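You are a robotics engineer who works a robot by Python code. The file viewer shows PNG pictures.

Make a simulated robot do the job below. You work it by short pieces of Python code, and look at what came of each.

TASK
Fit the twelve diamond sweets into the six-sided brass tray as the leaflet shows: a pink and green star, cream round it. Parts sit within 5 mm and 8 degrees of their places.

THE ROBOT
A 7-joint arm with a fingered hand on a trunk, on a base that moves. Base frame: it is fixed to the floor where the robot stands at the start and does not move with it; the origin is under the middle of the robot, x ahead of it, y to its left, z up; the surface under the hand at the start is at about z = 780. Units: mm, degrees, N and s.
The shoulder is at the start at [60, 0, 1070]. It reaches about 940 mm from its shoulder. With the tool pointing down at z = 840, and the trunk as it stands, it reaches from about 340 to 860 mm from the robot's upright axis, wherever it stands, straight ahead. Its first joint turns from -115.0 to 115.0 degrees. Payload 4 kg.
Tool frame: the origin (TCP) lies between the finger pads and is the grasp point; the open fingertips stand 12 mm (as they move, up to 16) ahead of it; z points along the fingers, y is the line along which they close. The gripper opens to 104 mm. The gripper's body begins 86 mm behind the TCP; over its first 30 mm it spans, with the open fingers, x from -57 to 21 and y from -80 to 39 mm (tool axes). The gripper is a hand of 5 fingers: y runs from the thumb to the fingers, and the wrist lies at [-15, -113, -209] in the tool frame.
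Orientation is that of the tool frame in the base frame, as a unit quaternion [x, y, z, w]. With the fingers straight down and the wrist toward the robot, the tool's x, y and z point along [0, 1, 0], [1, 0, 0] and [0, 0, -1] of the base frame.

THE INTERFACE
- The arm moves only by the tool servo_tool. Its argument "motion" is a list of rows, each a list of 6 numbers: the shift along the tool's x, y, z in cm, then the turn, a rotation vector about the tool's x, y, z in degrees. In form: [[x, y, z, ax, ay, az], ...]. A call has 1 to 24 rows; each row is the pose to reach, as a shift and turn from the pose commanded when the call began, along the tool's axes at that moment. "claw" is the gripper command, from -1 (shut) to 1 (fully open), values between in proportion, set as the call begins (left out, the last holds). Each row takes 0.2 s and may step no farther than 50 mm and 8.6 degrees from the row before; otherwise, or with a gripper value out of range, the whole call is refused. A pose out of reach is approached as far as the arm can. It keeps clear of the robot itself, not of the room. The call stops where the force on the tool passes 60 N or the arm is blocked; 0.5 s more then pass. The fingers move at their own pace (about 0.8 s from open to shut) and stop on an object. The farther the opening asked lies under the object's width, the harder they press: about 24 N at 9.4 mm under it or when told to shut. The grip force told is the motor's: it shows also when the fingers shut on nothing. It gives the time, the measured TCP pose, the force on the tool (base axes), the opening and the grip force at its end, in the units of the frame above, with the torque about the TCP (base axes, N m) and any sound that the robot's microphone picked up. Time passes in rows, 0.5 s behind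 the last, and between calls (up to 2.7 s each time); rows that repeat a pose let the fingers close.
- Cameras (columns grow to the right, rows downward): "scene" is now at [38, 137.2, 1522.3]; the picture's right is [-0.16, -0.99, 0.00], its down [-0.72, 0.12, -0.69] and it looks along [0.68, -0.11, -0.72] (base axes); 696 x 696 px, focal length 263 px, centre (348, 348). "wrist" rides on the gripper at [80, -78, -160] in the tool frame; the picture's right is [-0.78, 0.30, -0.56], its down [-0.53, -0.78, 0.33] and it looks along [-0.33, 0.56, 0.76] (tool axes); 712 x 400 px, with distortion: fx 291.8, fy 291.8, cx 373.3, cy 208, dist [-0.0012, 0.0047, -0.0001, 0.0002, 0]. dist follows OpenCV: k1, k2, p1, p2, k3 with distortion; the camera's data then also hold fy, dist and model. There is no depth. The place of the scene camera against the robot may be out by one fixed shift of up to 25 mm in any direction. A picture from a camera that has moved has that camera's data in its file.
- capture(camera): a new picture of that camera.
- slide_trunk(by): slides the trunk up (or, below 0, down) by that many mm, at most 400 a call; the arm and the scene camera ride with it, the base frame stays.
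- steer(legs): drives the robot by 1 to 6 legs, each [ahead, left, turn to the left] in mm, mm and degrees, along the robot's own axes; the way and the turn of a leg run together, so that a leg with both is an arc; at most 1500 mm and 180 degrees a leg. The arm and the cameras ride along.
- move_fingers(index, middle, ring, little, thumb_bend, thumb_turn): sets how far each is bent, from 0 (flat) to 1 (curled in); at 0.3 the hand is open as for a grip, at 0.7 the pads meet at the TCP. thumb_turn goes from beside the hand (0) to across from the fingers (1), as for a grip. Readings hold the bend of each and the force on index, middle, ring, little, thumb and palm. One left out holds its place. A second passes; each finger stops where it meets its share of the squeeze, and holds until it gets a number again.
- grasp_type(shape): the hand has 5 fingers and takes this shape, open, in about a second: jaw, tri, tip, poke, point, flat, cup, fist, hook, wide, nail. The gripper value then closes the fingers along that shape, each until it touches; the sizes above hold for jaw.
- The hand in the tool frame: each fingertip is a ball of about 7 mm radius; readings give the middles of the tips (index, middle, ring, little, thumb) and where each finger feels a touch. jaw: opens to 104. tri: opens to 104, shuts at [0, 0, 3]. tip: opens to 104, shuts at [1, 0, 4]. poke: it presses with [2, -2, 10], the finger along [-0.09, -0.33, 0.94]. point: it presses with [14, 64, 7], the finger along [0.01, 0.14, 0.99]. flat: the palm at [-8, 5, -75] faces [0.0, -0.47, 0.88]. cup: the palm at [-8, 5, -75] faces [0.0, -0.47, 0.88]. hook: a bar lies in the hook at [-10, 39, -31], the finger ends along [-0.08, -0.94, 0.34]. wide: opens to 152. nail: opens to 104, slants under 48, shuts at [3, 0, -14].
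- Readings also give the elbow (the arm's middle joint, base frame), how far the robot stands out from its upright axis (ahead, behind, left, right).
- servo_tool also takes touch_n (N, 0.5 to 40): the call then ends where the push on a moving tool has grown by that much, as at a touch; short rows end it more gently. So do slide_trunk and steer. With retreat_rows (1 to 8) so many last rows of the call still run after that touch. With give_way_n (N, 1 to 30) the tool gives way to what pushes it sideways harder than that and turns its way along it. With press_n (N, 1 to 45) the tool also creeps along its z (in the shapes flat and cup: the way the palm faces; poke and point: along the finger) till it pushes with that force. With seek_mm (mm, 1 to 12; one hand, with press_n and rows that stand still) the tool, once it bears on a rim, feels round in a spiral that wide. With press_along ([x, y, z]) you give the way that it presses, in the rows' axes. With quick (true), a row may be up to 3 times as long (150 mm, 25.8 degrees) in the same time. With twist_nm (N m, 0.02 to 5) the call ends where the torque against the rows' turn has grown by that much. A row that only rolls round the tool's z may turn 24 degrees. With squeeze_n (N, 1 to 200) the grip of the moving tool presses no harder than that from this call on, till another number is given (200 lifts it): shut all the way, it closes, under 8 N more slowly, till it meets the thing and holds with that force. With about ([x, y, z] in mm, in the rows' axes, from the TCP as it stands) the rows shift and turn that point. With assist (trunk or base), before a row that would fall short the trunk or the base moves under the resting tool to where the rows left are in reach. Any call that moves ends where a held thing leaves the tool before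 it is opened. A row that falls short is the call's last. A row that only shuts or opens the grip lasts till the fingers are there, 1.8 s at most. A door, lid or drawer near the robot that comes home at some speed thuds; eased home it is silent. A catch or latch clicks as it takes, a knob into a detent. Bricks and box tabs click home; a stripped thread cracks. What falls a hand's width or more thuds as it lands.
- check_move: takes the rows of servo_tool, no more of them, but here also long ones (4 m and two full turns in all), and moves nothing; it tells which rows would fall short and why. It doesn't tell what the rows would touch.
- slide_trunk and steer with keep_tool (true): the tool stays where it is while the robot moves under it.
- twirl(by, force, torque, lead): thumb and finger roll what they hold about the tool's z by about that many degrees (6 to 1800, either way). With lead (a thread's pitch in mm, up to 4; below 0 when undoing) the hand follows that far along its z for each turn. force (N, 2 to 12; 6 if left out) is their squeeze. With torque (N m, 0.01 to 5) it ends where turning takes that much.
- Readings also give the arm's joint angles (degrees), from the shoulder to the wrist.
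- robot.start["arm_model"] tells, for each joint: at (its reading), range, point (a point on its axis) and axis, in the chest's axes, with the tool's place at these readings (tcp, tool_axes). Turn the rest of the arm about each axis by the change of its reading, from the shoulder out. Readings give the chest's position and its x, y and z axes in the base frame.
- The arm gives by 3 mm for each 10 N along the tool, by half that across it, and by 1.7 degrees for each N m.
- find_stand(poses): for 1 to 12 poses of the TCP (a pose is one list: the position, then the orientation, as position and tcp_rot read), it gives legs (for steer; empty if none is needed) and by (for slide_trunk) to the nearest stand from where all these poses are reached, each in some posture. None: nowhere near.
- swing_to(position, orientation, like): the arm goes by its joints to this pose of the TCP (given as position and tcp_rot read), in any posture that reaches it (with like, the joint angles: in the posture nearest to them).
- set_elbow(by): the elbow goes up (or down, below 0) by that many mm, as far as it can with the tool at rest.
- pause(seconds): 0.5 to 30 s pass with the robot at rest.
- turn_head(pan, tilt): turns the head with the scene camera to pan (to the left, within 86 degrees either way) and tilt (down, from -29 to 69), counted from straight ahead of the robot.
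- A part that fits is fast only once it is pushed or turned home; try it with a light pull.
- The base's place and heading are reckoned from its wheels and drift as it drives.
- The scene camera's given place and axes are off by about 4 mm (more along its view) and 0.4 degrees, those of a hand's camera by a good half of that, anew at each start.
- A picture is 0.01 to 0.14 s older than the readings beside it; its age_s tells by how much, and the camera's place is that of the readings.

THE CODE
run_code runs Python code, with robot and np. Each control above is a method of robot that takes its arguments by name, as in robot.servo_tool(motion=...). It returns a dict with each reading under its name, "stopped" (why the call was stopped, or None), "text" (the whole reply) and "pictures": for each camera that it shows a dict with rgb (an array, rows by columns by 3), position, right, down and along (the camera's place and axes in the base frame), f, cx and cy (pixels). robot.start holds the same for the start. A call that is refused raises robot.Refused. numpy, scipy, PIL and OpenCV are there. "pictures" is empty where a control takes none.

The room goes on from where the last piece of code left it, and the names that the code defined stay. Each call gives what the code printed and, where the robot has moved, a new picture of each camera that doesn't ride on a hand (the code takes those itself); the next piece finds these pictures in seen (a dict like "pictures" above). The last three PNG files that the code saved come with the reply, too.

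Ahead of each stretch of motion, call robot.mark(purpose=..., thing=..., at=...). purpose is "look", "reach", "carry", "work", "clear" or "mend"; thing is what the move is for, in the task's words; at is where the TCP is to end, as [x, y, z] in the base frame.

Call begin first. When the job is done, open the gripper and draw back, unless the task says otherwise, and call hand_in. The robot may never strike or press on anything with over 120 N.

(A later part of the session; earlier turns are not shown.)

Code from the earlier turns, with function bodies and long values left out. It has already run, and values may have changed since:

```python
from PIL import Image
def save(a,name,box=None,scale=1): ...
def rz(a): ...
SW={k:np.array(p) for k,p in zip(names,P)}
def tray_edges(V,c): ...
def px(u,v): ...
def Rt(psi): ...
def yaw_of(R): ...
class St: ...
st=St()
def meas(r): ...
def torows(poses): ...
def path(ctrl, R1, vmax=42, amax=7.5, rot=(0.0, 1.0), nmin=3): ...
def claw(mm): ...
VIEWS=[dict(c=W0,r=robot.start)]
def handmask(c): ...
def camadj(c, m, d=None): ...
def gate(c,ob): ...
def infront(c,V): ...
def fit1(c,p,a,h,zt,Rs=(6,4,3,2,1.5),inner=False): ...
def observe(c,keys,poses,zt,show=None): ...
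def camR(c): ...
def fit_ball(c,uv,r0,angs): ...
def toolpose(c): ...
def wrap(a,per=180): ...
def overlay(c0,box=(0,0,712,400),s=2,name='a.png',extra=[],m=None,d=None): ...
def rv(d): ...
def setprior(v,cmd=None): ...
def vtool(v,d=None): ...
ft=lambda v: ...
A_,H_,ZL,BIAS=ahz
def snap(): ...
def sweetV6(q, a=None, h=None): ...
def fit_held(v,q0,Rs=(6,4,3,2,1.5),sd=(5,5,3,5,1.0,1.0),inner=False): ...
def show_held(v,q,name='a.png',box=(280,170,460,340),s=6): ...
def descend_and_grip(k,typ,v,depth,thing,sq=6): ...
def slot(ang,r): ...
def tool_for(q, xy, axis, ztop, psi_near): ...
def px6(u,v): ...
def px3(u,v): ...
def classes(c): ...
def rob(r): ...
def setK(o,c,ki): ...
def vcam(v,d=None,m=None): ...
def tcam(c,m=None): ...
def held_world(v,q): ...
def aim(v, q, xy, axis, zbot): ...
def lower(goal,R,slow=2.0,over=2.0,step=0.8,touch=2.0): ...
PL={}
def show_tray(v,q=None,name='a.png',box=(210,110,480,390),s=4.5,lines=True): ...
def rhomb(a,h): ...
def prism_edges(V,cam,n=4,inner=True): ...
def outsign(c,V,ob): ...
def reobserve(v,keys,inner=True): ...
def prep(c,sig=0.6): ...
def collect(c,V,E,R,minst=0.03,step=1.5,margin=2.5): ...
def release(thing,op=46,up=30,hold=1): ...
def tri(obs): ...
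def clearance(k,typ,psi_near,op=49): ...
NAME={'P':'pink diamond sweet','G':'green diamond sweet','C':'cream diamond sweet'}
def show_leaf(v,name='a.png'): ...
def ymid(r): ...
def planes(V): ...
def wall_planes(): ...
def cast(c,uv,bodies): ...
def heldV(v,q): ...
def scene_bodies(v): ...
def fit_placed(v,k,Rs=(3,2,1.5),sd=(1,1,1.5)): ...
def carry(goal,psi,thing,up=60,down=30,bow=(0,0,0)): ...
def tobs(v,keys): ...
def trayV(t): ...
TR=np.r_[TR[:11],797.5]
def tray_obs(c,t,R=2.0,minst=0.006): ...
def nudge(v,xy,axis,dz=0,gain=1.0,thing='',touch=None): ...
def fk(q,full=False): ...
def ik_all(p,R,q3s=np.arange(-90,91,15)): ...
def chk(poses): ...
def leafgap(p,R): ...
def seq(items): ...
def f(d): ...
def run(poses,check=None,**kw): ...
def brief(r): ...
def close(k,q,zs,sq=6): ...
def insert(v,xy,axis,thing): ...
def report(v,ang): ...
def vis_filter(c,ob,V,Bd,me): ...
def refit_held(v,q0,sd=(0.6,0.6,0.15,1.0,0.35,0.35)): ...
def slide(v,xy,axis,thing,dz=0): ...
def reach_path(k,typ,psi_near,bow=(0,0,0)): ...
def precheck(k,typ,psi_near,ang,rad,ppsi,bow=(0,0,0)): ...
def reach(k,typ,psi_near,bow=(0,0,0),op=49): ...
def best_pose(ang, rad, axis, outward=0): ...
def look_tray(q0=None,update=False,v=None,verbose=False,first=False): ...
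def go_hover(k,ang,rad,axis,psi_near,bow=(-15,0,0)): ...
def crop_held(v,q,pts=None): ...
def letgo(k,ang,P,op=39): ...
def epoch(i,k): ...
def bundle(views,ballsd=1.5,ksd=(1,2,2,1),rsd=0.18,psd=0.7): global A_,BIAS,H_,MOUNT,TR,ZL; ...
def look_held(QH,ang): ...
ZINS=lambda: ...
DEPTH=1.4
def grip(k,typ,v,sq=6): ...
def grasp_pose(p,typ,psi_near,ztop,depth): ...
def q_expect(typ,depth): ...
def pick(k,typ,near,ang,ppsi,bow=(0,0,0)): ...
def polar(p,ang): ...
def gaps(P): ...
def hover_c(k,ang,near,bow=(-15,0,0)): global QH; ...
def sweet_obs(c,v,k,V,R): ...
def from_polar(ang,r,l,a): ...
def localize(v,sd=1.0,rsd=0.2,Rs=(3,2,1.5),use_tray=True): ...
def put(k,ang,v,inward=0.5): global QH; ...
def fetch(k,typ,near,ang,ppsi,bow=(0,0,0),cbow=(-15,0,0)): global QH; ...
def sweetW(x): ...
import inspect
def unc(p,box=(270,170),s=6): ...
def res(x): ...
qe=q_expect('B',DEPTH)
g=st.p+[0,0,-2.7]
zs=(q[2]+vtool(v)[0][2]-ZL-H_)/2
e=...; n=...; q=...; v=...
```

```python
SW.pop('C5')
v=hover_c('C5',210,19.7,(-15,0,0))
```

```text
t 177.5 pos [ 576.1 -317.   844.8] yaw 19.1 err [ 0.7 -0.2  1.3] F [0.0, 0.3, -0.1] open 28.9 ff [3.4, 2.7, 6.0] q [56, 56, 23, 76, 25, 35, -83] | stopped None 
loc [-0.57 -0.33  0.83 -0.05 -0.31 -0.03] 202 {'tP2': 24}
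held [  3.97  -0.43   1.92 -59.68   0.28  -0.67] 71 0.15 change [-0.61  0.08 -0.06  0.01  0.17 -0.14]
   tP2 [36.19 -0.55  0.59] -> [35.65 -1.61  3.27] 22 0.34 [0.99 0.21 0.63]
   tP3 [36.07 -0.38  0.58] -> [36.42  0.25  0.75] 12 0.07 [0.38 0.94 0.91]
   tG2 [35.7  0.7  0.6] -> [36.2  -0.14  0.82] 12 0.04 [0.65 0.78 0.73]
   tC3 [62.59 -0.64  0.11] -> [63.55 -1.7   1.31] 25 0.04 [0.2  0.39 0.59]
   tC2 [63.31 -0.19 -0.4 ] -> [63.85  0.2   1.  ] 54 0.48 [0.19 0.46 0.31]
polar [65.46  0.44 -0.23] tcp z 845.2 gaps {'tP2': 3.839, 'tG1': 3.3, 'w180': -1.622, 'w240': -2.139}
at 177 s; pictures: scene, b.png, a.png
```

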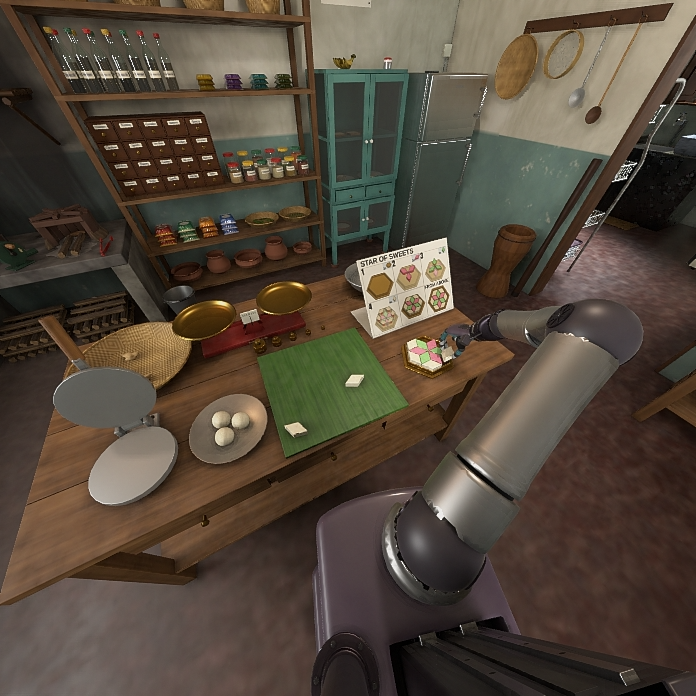

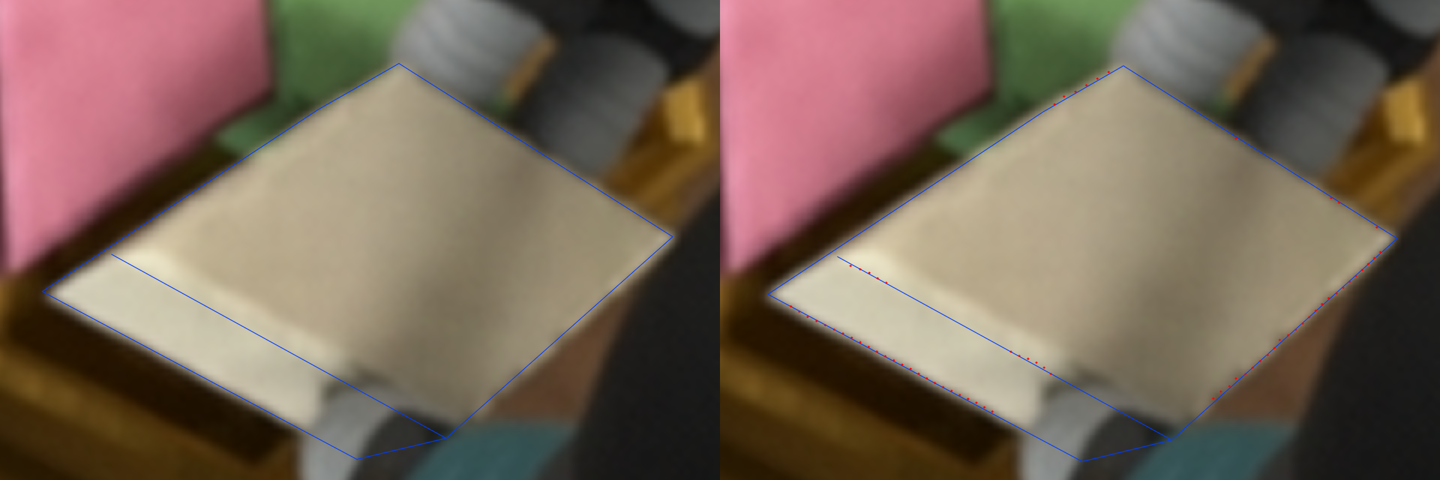

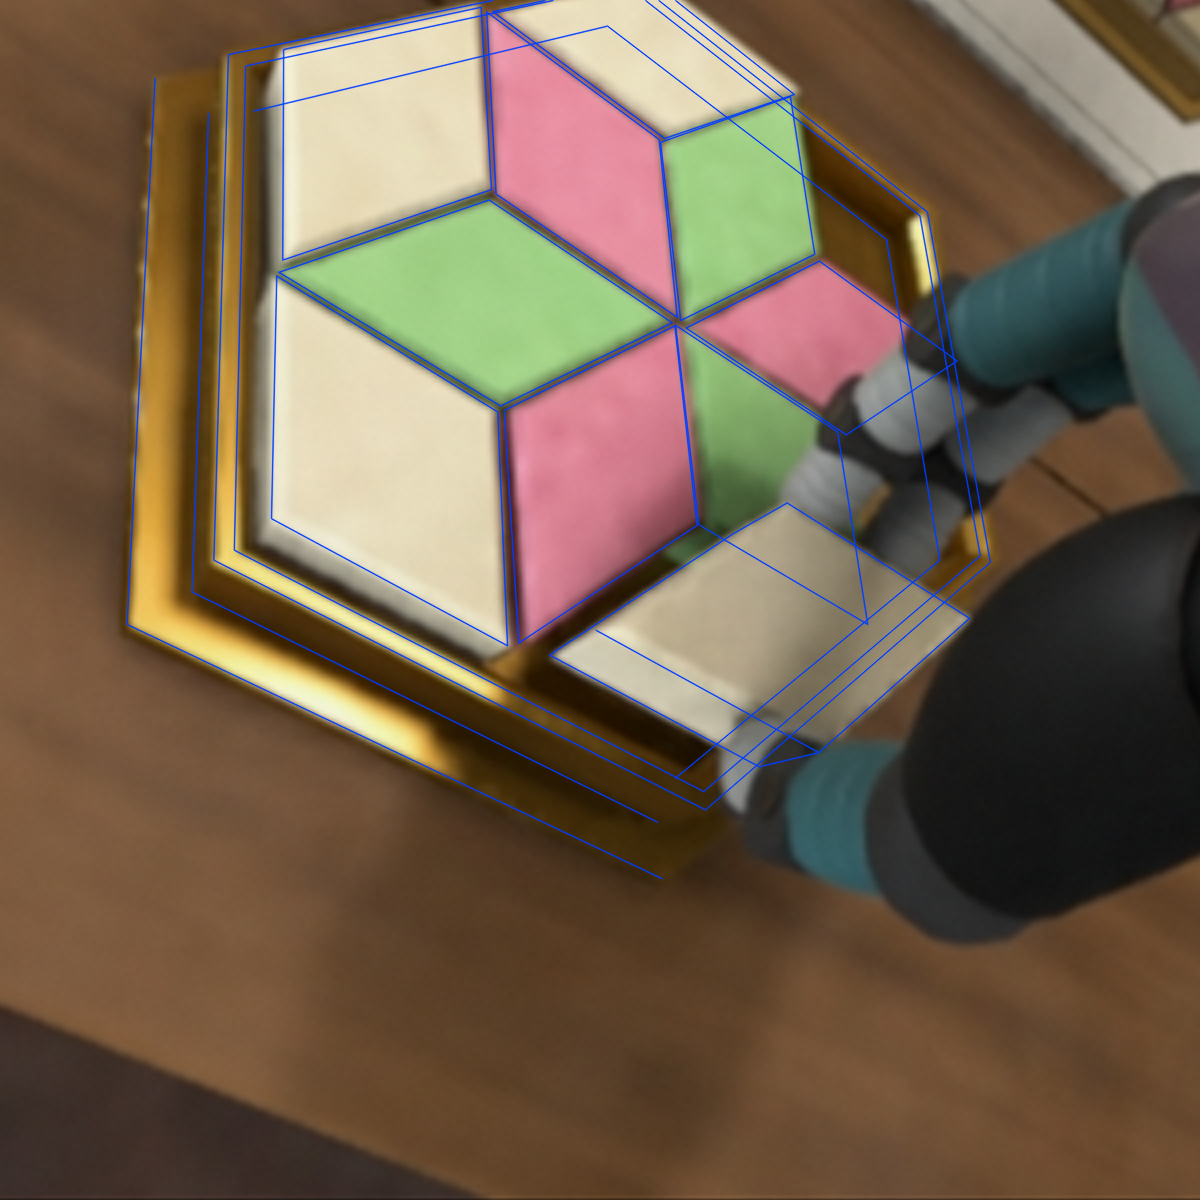

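```python
v,P,good=put('C5',210,v,inward=1.0); print(good)
```

```text
best [62.32 -0.08 -0.  ] {'tP2': 0.985, 'tG1': 0.852, 'w180': 0.875, 'w240': 0.956}
t 179.6 pos [ 575.2 -314.7  828.5] yaw 19.5 err [-0.6  0.9  0. ] F [0.1, -0.1, -0.1] open 28.9 ff [3.7, 2.7, 6.2] q [56, 58, 23, 76, 25, 34, -84] | stopped stopped in row 6: the force on the tool changed by as much as was asked; the commanded pose now lies on the row's line, as far along as the tool got 
loc [-0.32 -0.12 -0.45 -0.02 -0.28 -0.18] 203 {}
held [  3.91  -0.44   1.94 -59.73   0.22  -0.62] 74 0.09 change [-0.42  0.04 -0.01 -0.04  0.05 -0.03]
   tG2 [35.7  0.7  0.6] -> [36.27 -0.26  0.81] 11 0.04 [0.65 0.78 0.78]
   tC3 [62.59 -0.64  0.11] -> [63.26 -2.1   1.18] 28 0.03 [0.17 0.28 0.57]
   tC2 [63.31 -0.19 -0.4 ] -> [63.84  0.03  0.19] 110 0.42 [0.04 0.07 0.17]
polar [63.93 -0.9   0.02] tcp z 828.3 gaps {'tP2': 1.977, 'tG1': 2.661, 'w180': -0.94, 'w240': -0.032}
t 180.4 pos [ 576.9 -313.4  828.7] yaw 19.5 err [-1.2  0.7 -0.5] F [-0.9, 0.2, 0.0] open 29.1 ff [4.0, 3.0, 6.8] q [55, 58, 23, 76, 25, 34, -84] | stopped None 
loc [-0.52 -0.3  -0.18  0.02 -0.4  -0.01] 320 {}
held [  4.32  -0.4    1.96 -60.38   0.18  -0.55] 50 0.07 change [-0.01  0.08  0.01 -0.69  0.01  0.03]
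   tG2 [35.7  0.7  0.6] -> [36.44 -0.53  0.96] 12 0.04 [0.65 0.78 0.77]
   tC4 [62.98 -1.02  0.32] -> [63.35 -1.59  1.15] 29 0.05 [0.32 0.09 0.32]
   tC3 [62.59 -0.64  0.11] -> [64.   -2.27  1.01] 28 0.04 [0.17 0.27 0.57]
   tC2 [63.31 -0.19 -0.4 ] -> [63.94  0.01  0.52] 96 0.44 [0.05 0.09 0.2 ]
polar [61.91 -0.02  0.02] tcp z 828.8 gaps {'tP2': 0.67, 'tG1': 0.465, 'w180': 1.253, 'w240': 1.279}
t 182.4 pos [ 575.6 -312.   849.2] yaw 19.5 err [-2.5  2.1 -2. ] F [-0.2, -0.2, 0.8] open 36.5 ff [0.1, 0.0, 0.0] q [55, 55, 23, 76, 25, 36, -82] | stopped None 
loc [ 0.15 -0.02 -1.47  0.   -0.38  0.02] 309 {'tG1': 17, 'tG2': 13}
   tP1 [36.53 -0.14 -0.03] -> [36.53 -0.14 -0.03] 0 9 None
   tP2 [36.19 -0.55  0.59] -> [36.19 -0.55  0.59] 0 9 None
   tP3 [36.07 -0.38  0.58] -> [36.07 -0.38  0.58] 0 9 None
   tG1 [34.78 -0.71  0.87] -> [35.1  -0.17 -0.19] 17 0.11 [0.67 0.77 0.8 ]
   tG3 [36.9   0.15  0.3 ] -> [36.9   0.15  0.3 ] 0 9 None
   tG2 [35.7  0.7  0.6] -> [35.86  0.43  0.73] 13 0.04 [0.65 0.78 0.67]
   tC4 [62.98 -1.02  0.32] -> [62.98 -1.02  0.32] 0 9 None
   tC3 [62.59 -0.64  0.11] -> [62.93 -1.49  1.13] 25 0.04 [0.21 0.4  0.59]
   tC2 [63.31 -0.19 -0.4 ] -> [63.7   0.04  0.19] 32 0.05 [0.35 0.94 0.25]
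   tC5 [61.91 -0.02  0.02] -> [62.43 -0.18  2.88] 37 0.12 [0.17 0.25 0.33]
True
at 182 s; pictures: scene, b.png, a.png
```

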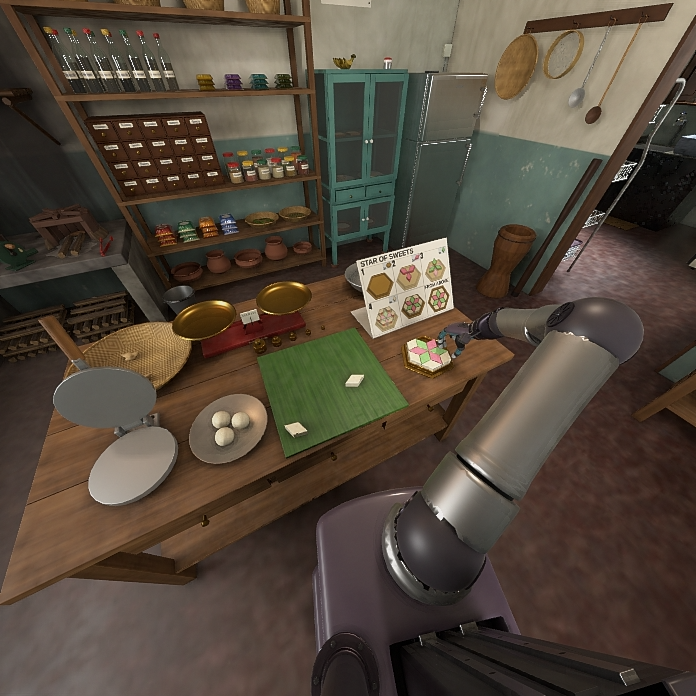

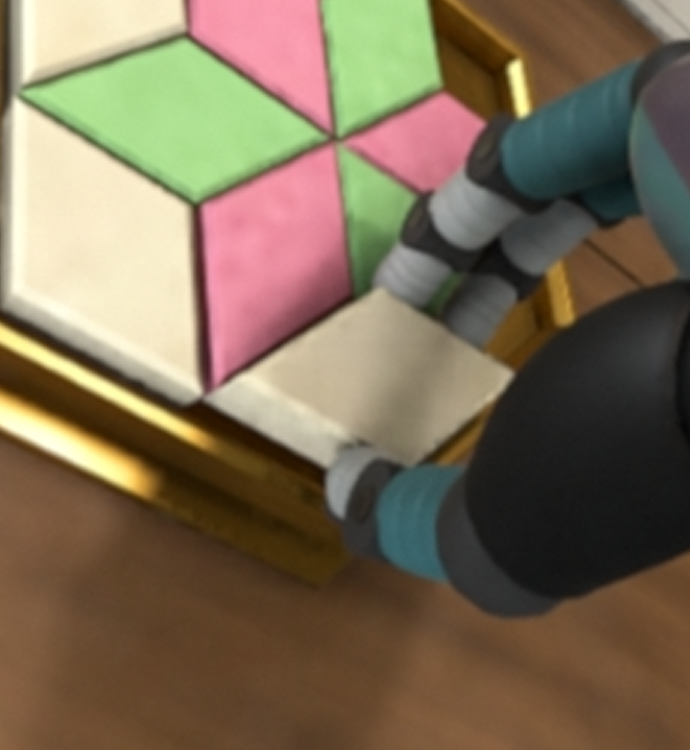

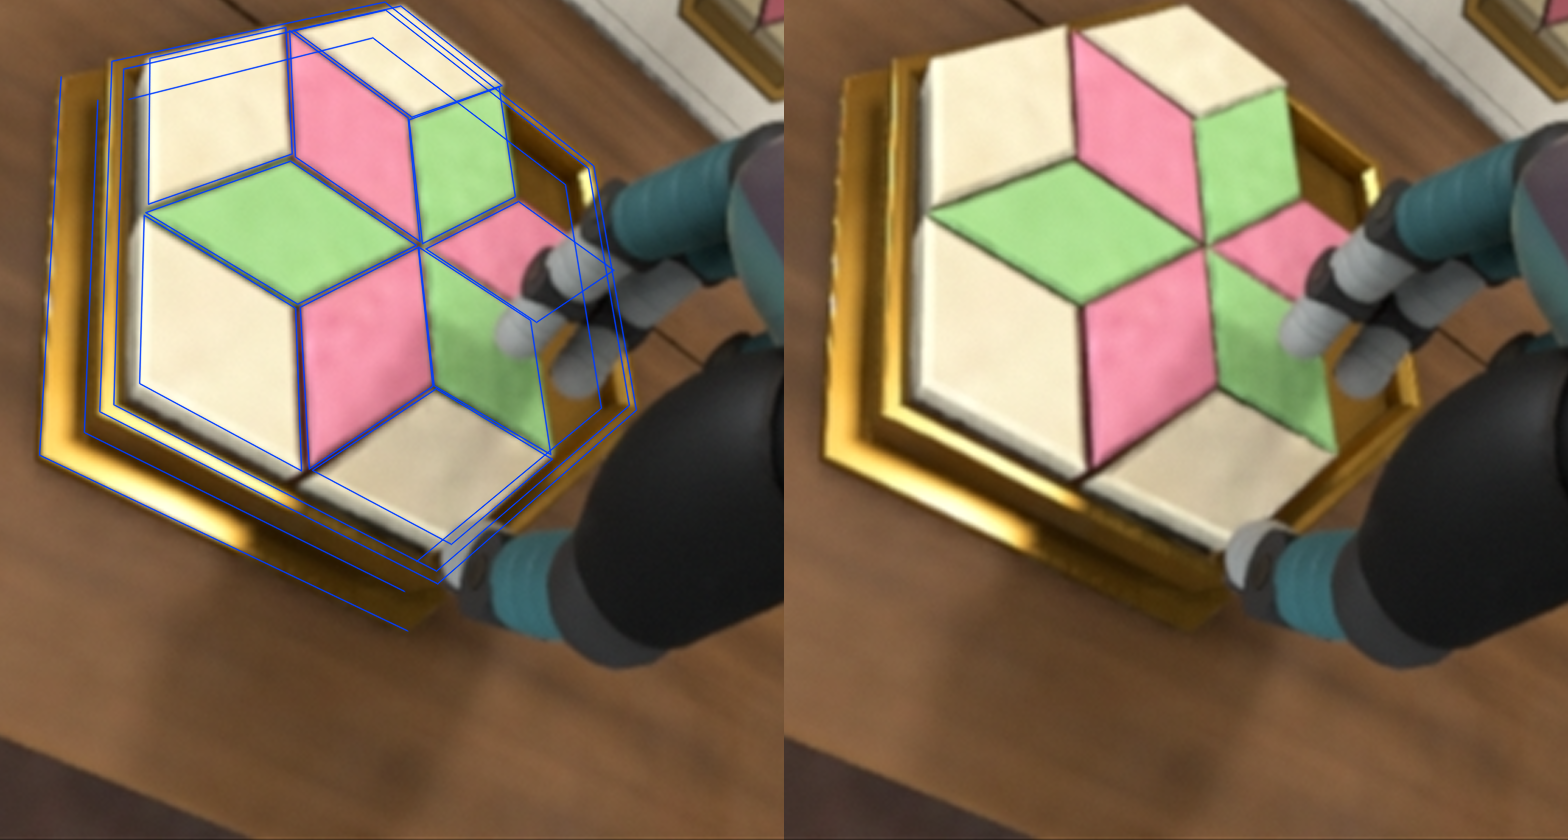

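```python
a=show_tray(v,None,None,box=(270,220,400,320),s=6); b=show_tray(v,None,None,box=(270,220,400,320),s=6,lines=False); save(np.hstack([a,b]),'a.png')
print(SW)
```

```text
{'C1': array([536.63770781,  24.95887971, -70.46803629]), 'C6': array([392.44396203, 223.37639941,  66.66913944])}
at 182 s; pictures: a.png
```

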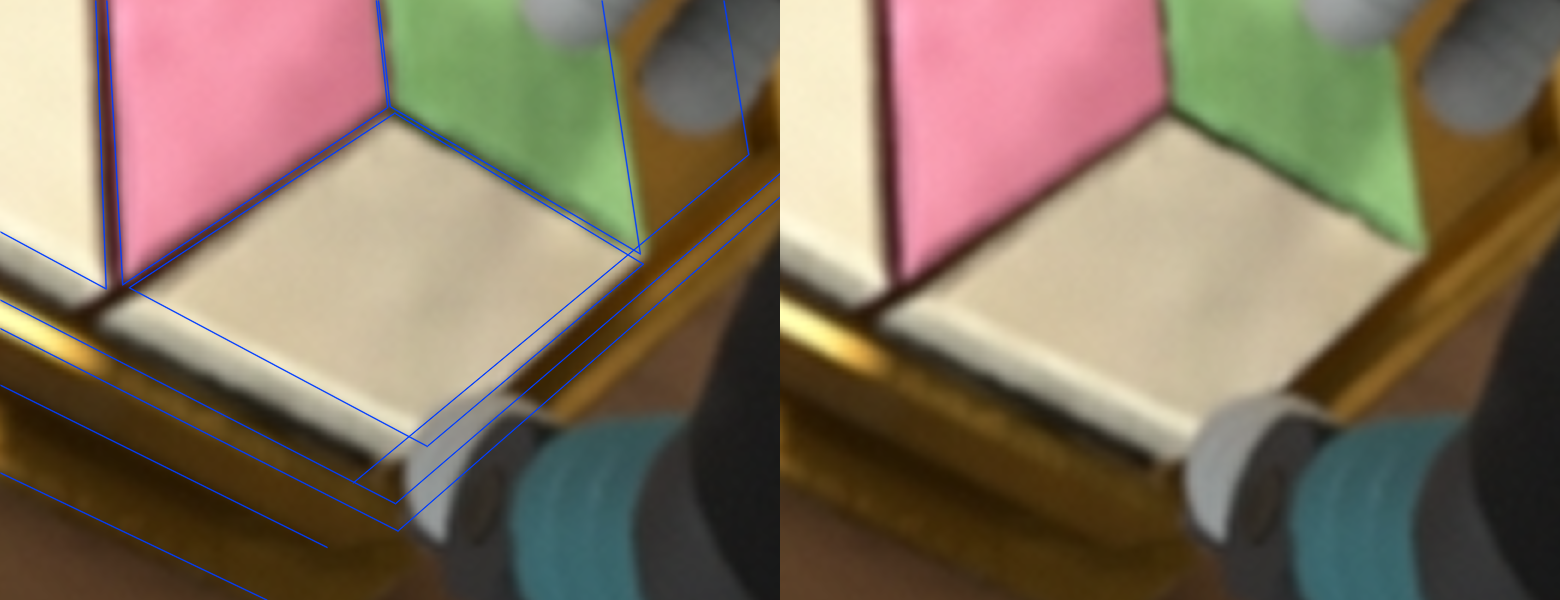

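```python
def reach(k,typ,psi_near,bow=(0,0,0),op=49):
    poses,gp,psi=reach_path(k,typ,psi_near,bow)
    robot.mark(purpose='reach',thing=NAME[k[0]],at=[float(x) for x in gp])
    r=run(poses,claw=claw(op))
    v=snap(); own=SW[k].copy()
    fits=[fit1(vcam(v),own,A_,H_,ZL+H_,Rs=(6,4,3,2,1.5),inner=i) for i in (True,False)]
    for p,n,e in fits: print('target',(p-own).round(2),n,round(e,2))
    p,n,e=fits[0] if fits[0][2]<0.25 else fits[1]
    ok=n>60 and e<0.45 and np.linalg.norm(p[:2]-own[:2])<4.5 and abs(wrap(p[2]-own[2]))<3
    if ok: SW[k]=p
    return v,ok
def bestheld(v,q0,**kw):
    f=[fit_held(v,q0,inner=i,**kw) for i in (True,False)]
    for q,n,e,sd in f: print('   fit',q.round(2),n,round(e,2))
    return f[0] if f[0][2]<0.22 and f[0][1]>50 else f[1]
def grip(k,typ,v,sq=6):
    gp,psi=grasp_pose(SW[k],typ,yaw_of(st.R),ZL+H_,DEPTH)
    tp,tR=vtool(v); goal=st.p+(gp-tp)-[0,0,0.3]; goal[2]=gp[2]-0.1; psi=yaw_of(st.R)+psi-yaw_of(tR)
    robot.mark(purpose='reach',thing=NAME[k[0]],at=[float(x) for x in goal])
    r=run(path([[goal[0],goal[1],(goal[2]+st.p[2])/2+5],goal],Rt(psi),vmax=14),touch_n=5)
    v=snap(); qe=q_expect(typ,DEPTH); q,n,e,sd=bestheld(v,qe,sd=(5,5,2,5,0.3,0.3)); dq=q-qe
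    good=not(r['stopped'] or n<55 or e>0.4 or abs(dq[0])>2.5 or abs(dq[1])>4 or abs(dq[3])>5 or max(r['finger forces'])>1)
    zs=(q[2]+vtool(v)[0][2]-(ZL+H_))/2
    print('before closing',q.round(1),n,round(e,2),'zs',zs)
    if not good or not 0.3<zs<4.0:
        print('NOT closing'); show_held(v,q,'b.png'); return v,None
    return close(k,q,zs,sq)
def close(k,q,zs,sq=6):
    r=run([(st.p,st.R)],claw=-1,squeeze_n=sq); v=snap(); q=q.copy(); q[2]=zs
    q,n,e,sd=bestheld(v,q,Rs=(3,2,1.5),sd=(5,5,0.25,5,0.5,0.5)); print('held',q.round(2),n,round(e,2),'finger mid %.2f'%ymid(r)); show_held(v,q,'b.png',s=4)
    return v,q
print('leaflet gap',leafgap(np.r_[slot(330,64),830],Rt(19.7)),leafgap(np.r_[slot(330,64),880],Rt(19.7)))
v=fetch('C1','A',50,330,19.7,bow=(0,0,10),cbow=(-35,-20,0))
```

```text
leaflet gap 77.86441200596825 99.58768235322654
11 every row is in reach
t 185.9 pos [535.1  26.5 843.4] yaw 49.3 err [ 1.3 -0.6 -2. ] F [-0.4, -0.6, -1.1] open 45.9 ff [0.1, 0.0, 0.1] q [39, 46, 37, 107, 24, 18, -86] | stopped None 
target [-0.33 -0.65  0.18] 141 0.12
target [-0.3  -0.67  0.07] 100 0.12
t 187.5 pos [534.9  27.6 814.8] yaw 49.9 err [ 1.9  0.  -0.5] F [0.7, 0.0, 0.2] open 45.9 ff [0.0, 0.0, 0.0] q [39, 51, 37, 106, 23, 15, -88] | stopped None 
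   fit [-3.72 -0.66  1.66 59.94  0.01 -0.16] 144 0.09
   fit [-3.8  -0.65  1.66 60.02  0.1   0.05] 98 0.1
before closing [-3.7 -0.7  1.7 59.9  0.  -0.2] 144 0.09 zs 1.9009171428888294
t 188.7 pos [534.8  27.7 814.8] yaw 49.9 err [ 1.8  0.1 -0.5] F [0.3, 0.3, -0.2] open 28.9 ff [4.3, 2.5, 6.5] q [39, 51, 37, 106, 23, 15, -88] | stopped None 
   fit [-4.07  0.62  1.77 61.41 -0.17 -0.59] 99 0.08
   fit [-4.14  0.67  1.76 61.58  0.01 -0.33] 61 0.07
held [-4.07  0.62  1.77 61.41 -0.17 -0.59] 99 0.08 finger mid -0.22
t 191.9 pos [ 676.7 -273.   843.6] yaw 18.1 err [ 0.1 -1.6  0.3] F [0.3, 0.3, -0.5] open 27.7 ff [4.6, 2.7, 7.1] q [41, 62, 18, 61, 22, 37, -69] | stopped None 
loc [-0.77 -0.44 -0.29  0.28 -0.5  -0.15] 299 {'tP3': 27, 'tG1': 29, 'tG2': 29}
held [-3.68 -0.38  1.82 60.   -0.16 -0.46] 63 0.09 change [ 0.39 -0.99  0.05 -1.41  0.01  0.13]
   tP3 [36.07 -0.38  0.58] -> [35.28 -0.72 -0.3 ] 28 0.11 [0.15 0.08 0.5 ]
   tC2 [63.31 -0.19 -0.4 ] -> [64.   -0.19  0.06] 24 0.07 [0.27 0.2  0.45]
polar [63.21 -1.47 -0.81] tcp z 843.6 gaps {'tP3': 0.563, 'tG2': 2.98, 'w0': 0.454, 'w300': -0.73}
at 192 s; pictures: scene, c.png, b.png, a.png
```

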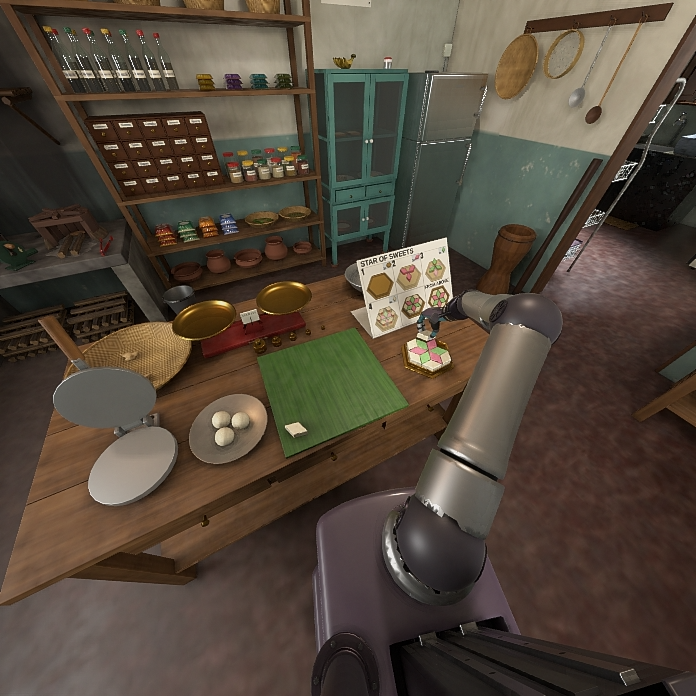

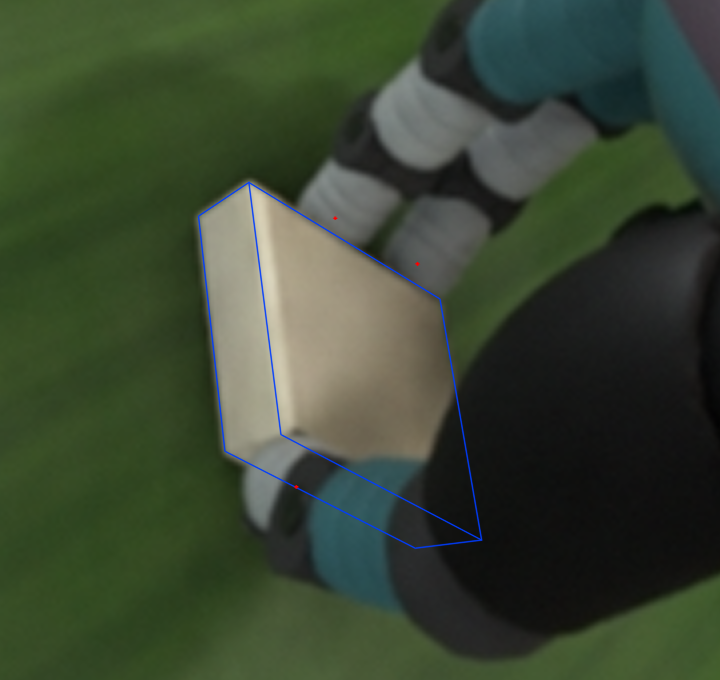

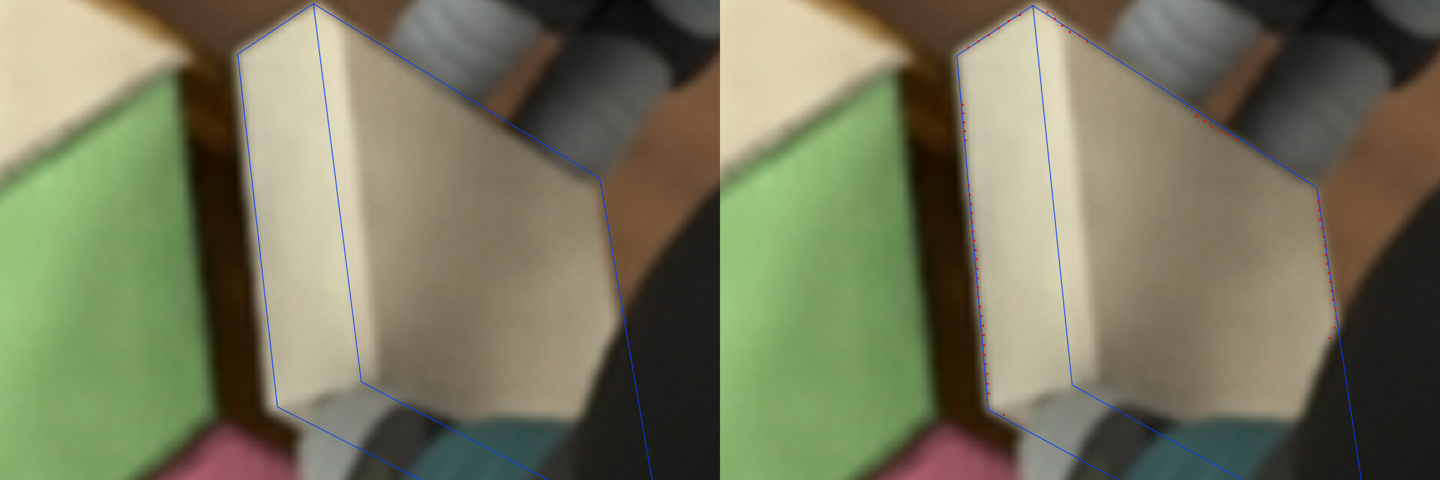

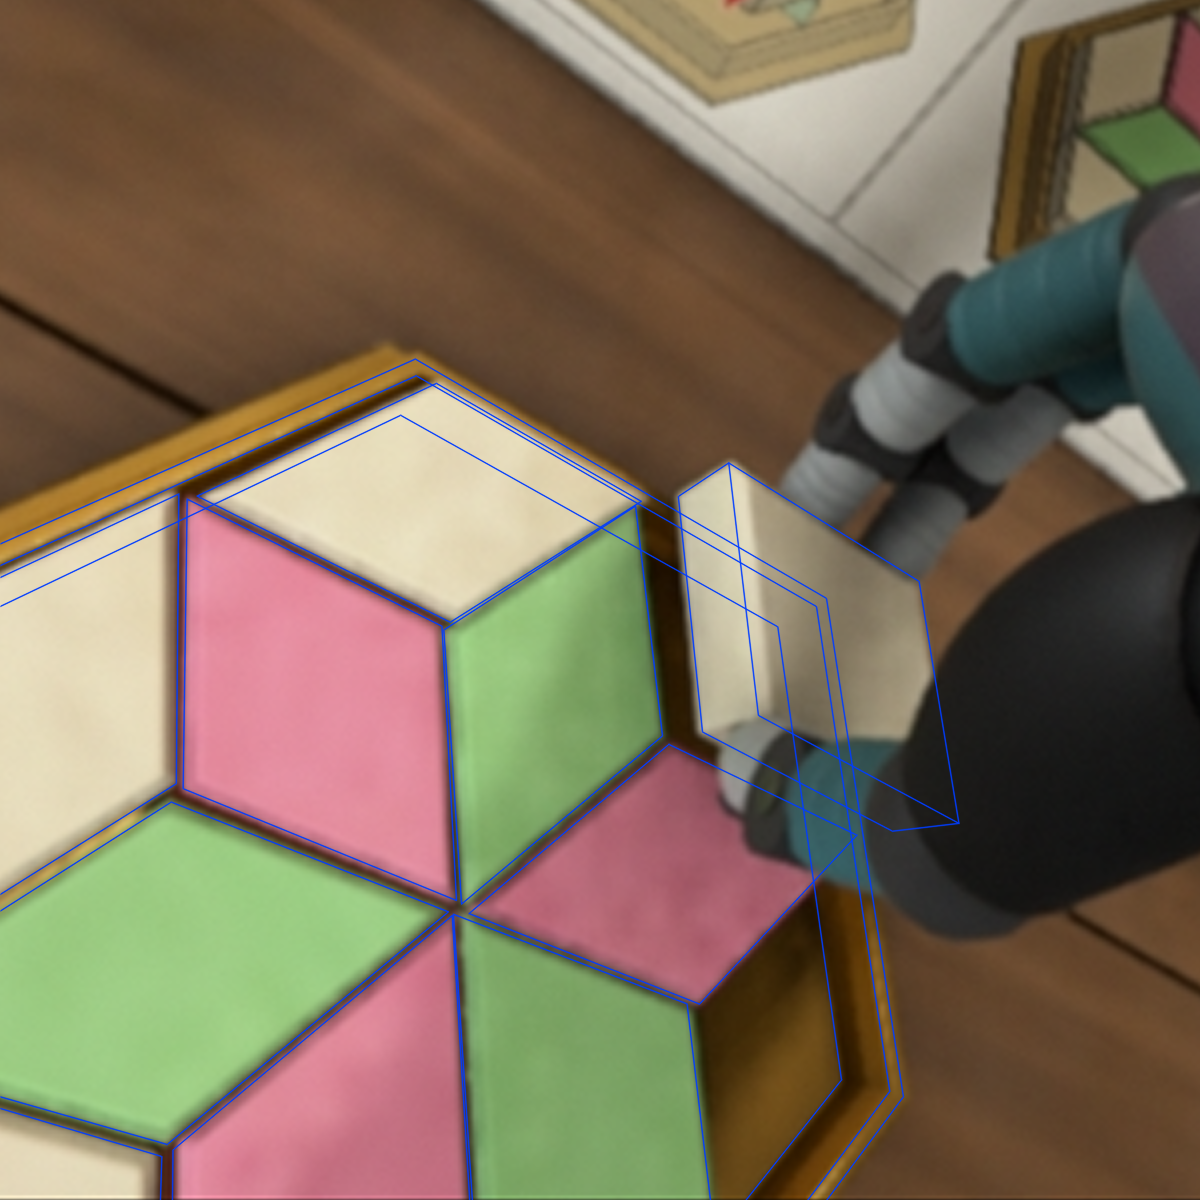

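```python
q,n,e=refit_held(v,np.array([-3.68,-0.38,1.82,60.,-0.16,-0.46]),sd=(1,1,0.2,1.5,0.5,0.5)); print(q.round(2),n,e); v['q']=q; report(v,330)
v,P,good=put('C1',330,v,inward=0.9); print(good)
```

```text
[-3.69 -0.36  1.85 59.97 -0.16 -0.42] 62 0.08774274540771695
polar [62.58 -1.54 -1.69] tcp z 843.6 gaps {'tP3': -0.465, 'tG2': 2.335, 'w0': 0.575, 'w300': -0.367}
best [62.    0.27  0.36] {'tP3': 0.999, 'tG2': 1.255, 'w0': 0.991, 'w300': 1.137}
t 193.4 pos [ 679.1 -270.2  828.8] yaw 20.0 err [ 0.9 -0.3  0.2] F [0.2, 0.2, 0.1] open 27.7 ff [3.8, 3.0, 7.6] q [42, 65, 19, 60, 22, 37, -72] | stopped None 
loc [-0.35  0.01 -0.29  0.21 -0.61 -0.1 ] 306 {'tP3': 21, 'tG1': 24}
held [-3.95 -0.29  1.81 61.44 -0.02 -0.34] 86 0.33 change [-0.26  0.07 -0.04  1.47  0.14  0.08]
   tC2 [63.31 -0.19 -0.4 ] -> [63.82 -0.37  0.22] 16 0.05 [0.29 0.13 0.56]
polar [64.82  1.33  0.74] tcp z 828.6 gaps {'tP3': 4.046, 'tG2': 3.164, 'w0': -2.041, 'w300': -0.973}
t 194.2 pos [ 674.9 -270.2  828.6] yaw 19.7 err [0.5 0.1 0. ] F [0.5, 0.1, 1.5] open 27.8 ff [4.0, 3.0, 9.3] q [42, 64, 19, 60, 22, 36, -72] | stopped None 
loc [ 0.08 -0.3  -0.37 -0.06 -0.38 -0.09] 234 {'tP3': 20, 'tG1': 27}
held [-3.93 -0.15  1.82 60.86 -0.17 -0.54] 62 0.1 change [-0.25  0.21 -0.03  0.89 -0.   -0.12]
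   tC4 [62.98 -1.02  0.32] -> [64.02 -1.95  0.8 ] 106 0.15 [0.05 0.03 0.11]
   tC2 [63.31 -0.19 -0.4 ] -> [63.73 -0.28  0.63] 16 0.02 [0.32 0.22 0.56]
polar [61.4  -0.43  0.16] tcp z 828.0 gaps {'tP3': 0.016, 'tG2': 1.044, 'w0': 1.899, 'w300': 1.417}
t 197.2 pos [ 674.6 -271.6  850.2] yaw 19.7 err [ 0.2 -1.3 -0.4] F [0.4, -0.4, 0.6] open 39.8 ff [0.0, 0.0, 0.1] q [42, 62, 19, 61, 21, 38, -70] | stopped None 
loc [-0.69 -0.41 -0.96  0.19 -0.59 -0.25] 295 {'tP3': 19, 'tG1': 28}
   tP1 [36.53 -0.14 -0.03] -> [36.53 -0.14 -0.03] 0 9 None
   tP2 [36.19 -0.55  0.59] -> [36.19 -0.55  0.59] 0 9 None
   tP3 [36.07 -0.38  0.58] -> [35.99 -0.25 -0.12] 20 0.12 [0.98 0.2  0.58]
   tG1 [34.78 -0.71  0.87] -> [34.95 -0.38  3.06] 29 0.28 [0.61 0.8  0.46]
   tG3 [36.9   0.15  0.3 ] -> [36.9   0.15  0.3 ] 0 9 None
   tG2 [35.7  0.7  0.6] -> [35.7  0.7  0.6] 0 9 None
   tC4 [62.98 -1.02  0.32] -> [63.37 -0.79  1.04] 50 0.09 [0.63 0.77 0.13]
   tC3 [62.59 -0.64  0.11] -> [62.59 -0.64  0.11] 0 9 None
   tC2 [63.31 -0.19 -0.4 ] -> [63.9  -0.53  0.02] 16 0.06 [0.66 0.77 0.46]
   tC5 [61.91 -0.02  0.02] -> [61.91 -0.02  0.02] 0 9 None
   tC1 [61.4  -0.43  0.16] -> [61.4  -0.43  0.16] 0 9 None
True
at 197 s; pictures: scene, b.png, a.png
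```

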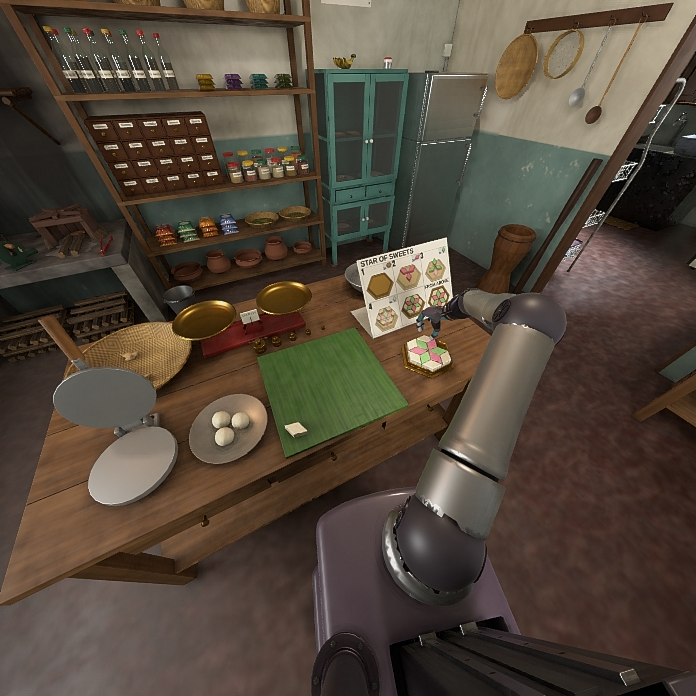

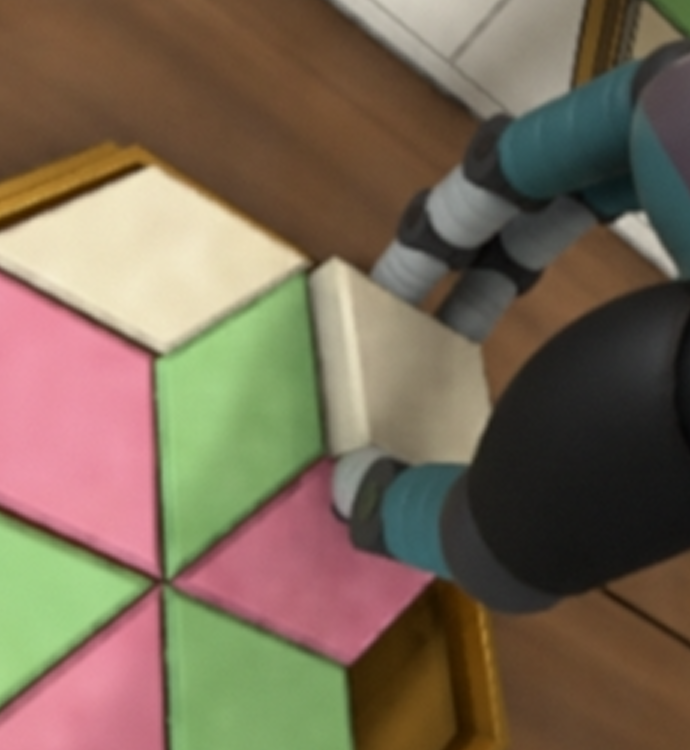

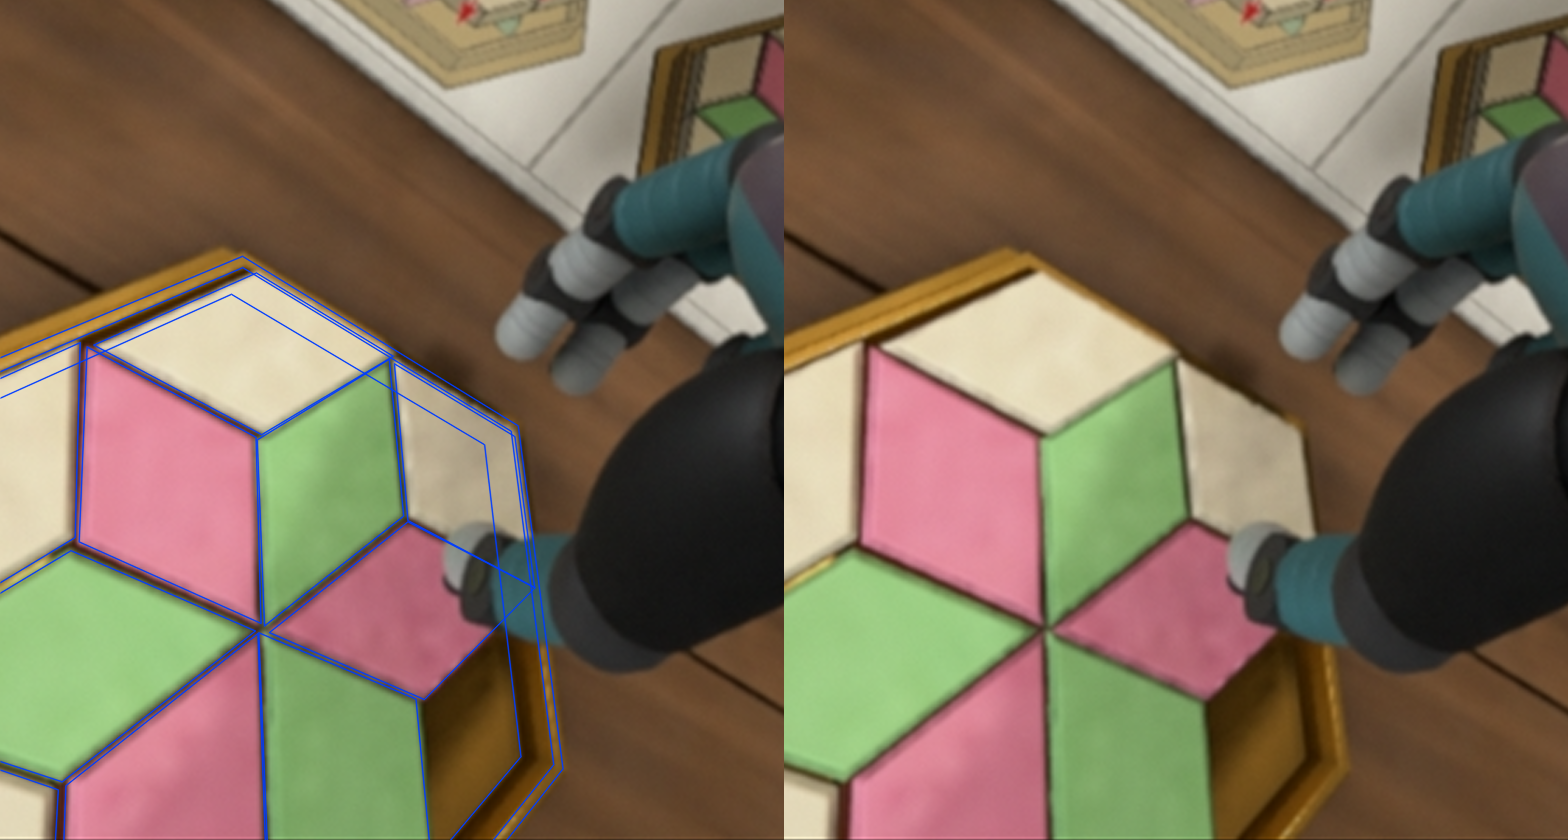

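```python
a=show_tray(v,None,None,box=(290,280,410,400),s=6); b=show_tray(v,None,None,box=(290,280,410,400),s=6,lines=False); save(np.hstack([a,b]),'a.png')
print(polar(PL['tG1'],240),polar(PL['tP3'],300))
print(gaps(np.r_[slot(270,62.4),TR[2]+360]))
print(precheck('C6','A',7,270,62.5,-40.3,(0,0,15)))
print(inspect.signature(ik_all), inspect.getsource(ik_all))
print(robot.start['arm_model'])
```

```text
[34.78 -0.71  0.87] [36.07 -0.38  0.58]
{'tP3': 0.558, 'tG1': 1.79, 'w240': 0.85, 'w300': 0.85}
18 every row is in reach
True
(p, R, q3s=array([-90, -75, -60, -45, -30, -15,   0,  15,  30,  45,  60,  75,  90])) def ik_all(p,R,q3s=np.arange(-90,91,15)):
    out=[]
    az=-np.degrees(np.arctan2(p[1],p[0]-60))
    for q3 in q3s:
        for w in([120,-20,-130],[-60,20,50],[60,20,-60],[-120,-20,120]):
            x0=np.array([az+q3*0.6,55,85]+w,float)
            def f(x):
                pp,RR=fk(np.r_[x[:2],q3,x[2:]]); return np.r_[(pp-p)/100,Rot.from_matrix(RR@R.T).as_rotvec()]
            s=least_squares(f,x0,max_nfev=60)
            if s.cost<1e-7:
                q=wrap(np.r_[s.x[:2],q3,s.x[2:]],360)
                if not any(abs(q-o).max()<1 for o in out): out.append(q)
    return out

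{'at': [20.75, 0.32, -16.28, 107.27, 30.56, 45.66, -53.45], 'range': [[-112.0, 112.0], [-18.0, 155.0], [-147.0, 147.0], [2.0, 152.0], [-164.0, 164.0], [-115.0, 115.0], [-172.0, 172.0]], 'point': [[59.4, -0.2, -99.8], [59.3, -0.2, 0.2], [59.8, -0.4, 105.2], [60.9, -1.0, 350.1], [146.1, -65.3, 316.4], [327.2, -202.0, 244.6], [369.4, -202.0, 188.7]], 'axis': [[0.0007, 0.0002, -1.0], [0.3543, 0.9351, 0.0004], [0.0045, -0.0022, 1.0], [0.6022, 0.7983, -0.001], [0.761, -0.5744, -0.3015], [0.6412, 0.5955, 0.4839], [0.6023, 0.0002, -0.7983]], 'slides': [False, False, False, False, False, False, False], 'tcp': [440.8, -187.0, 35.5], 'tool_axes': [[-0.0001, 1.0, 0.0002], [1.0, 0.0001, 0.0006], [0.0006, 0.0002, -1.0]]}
at 197 s; pictures: scene, a.png
```

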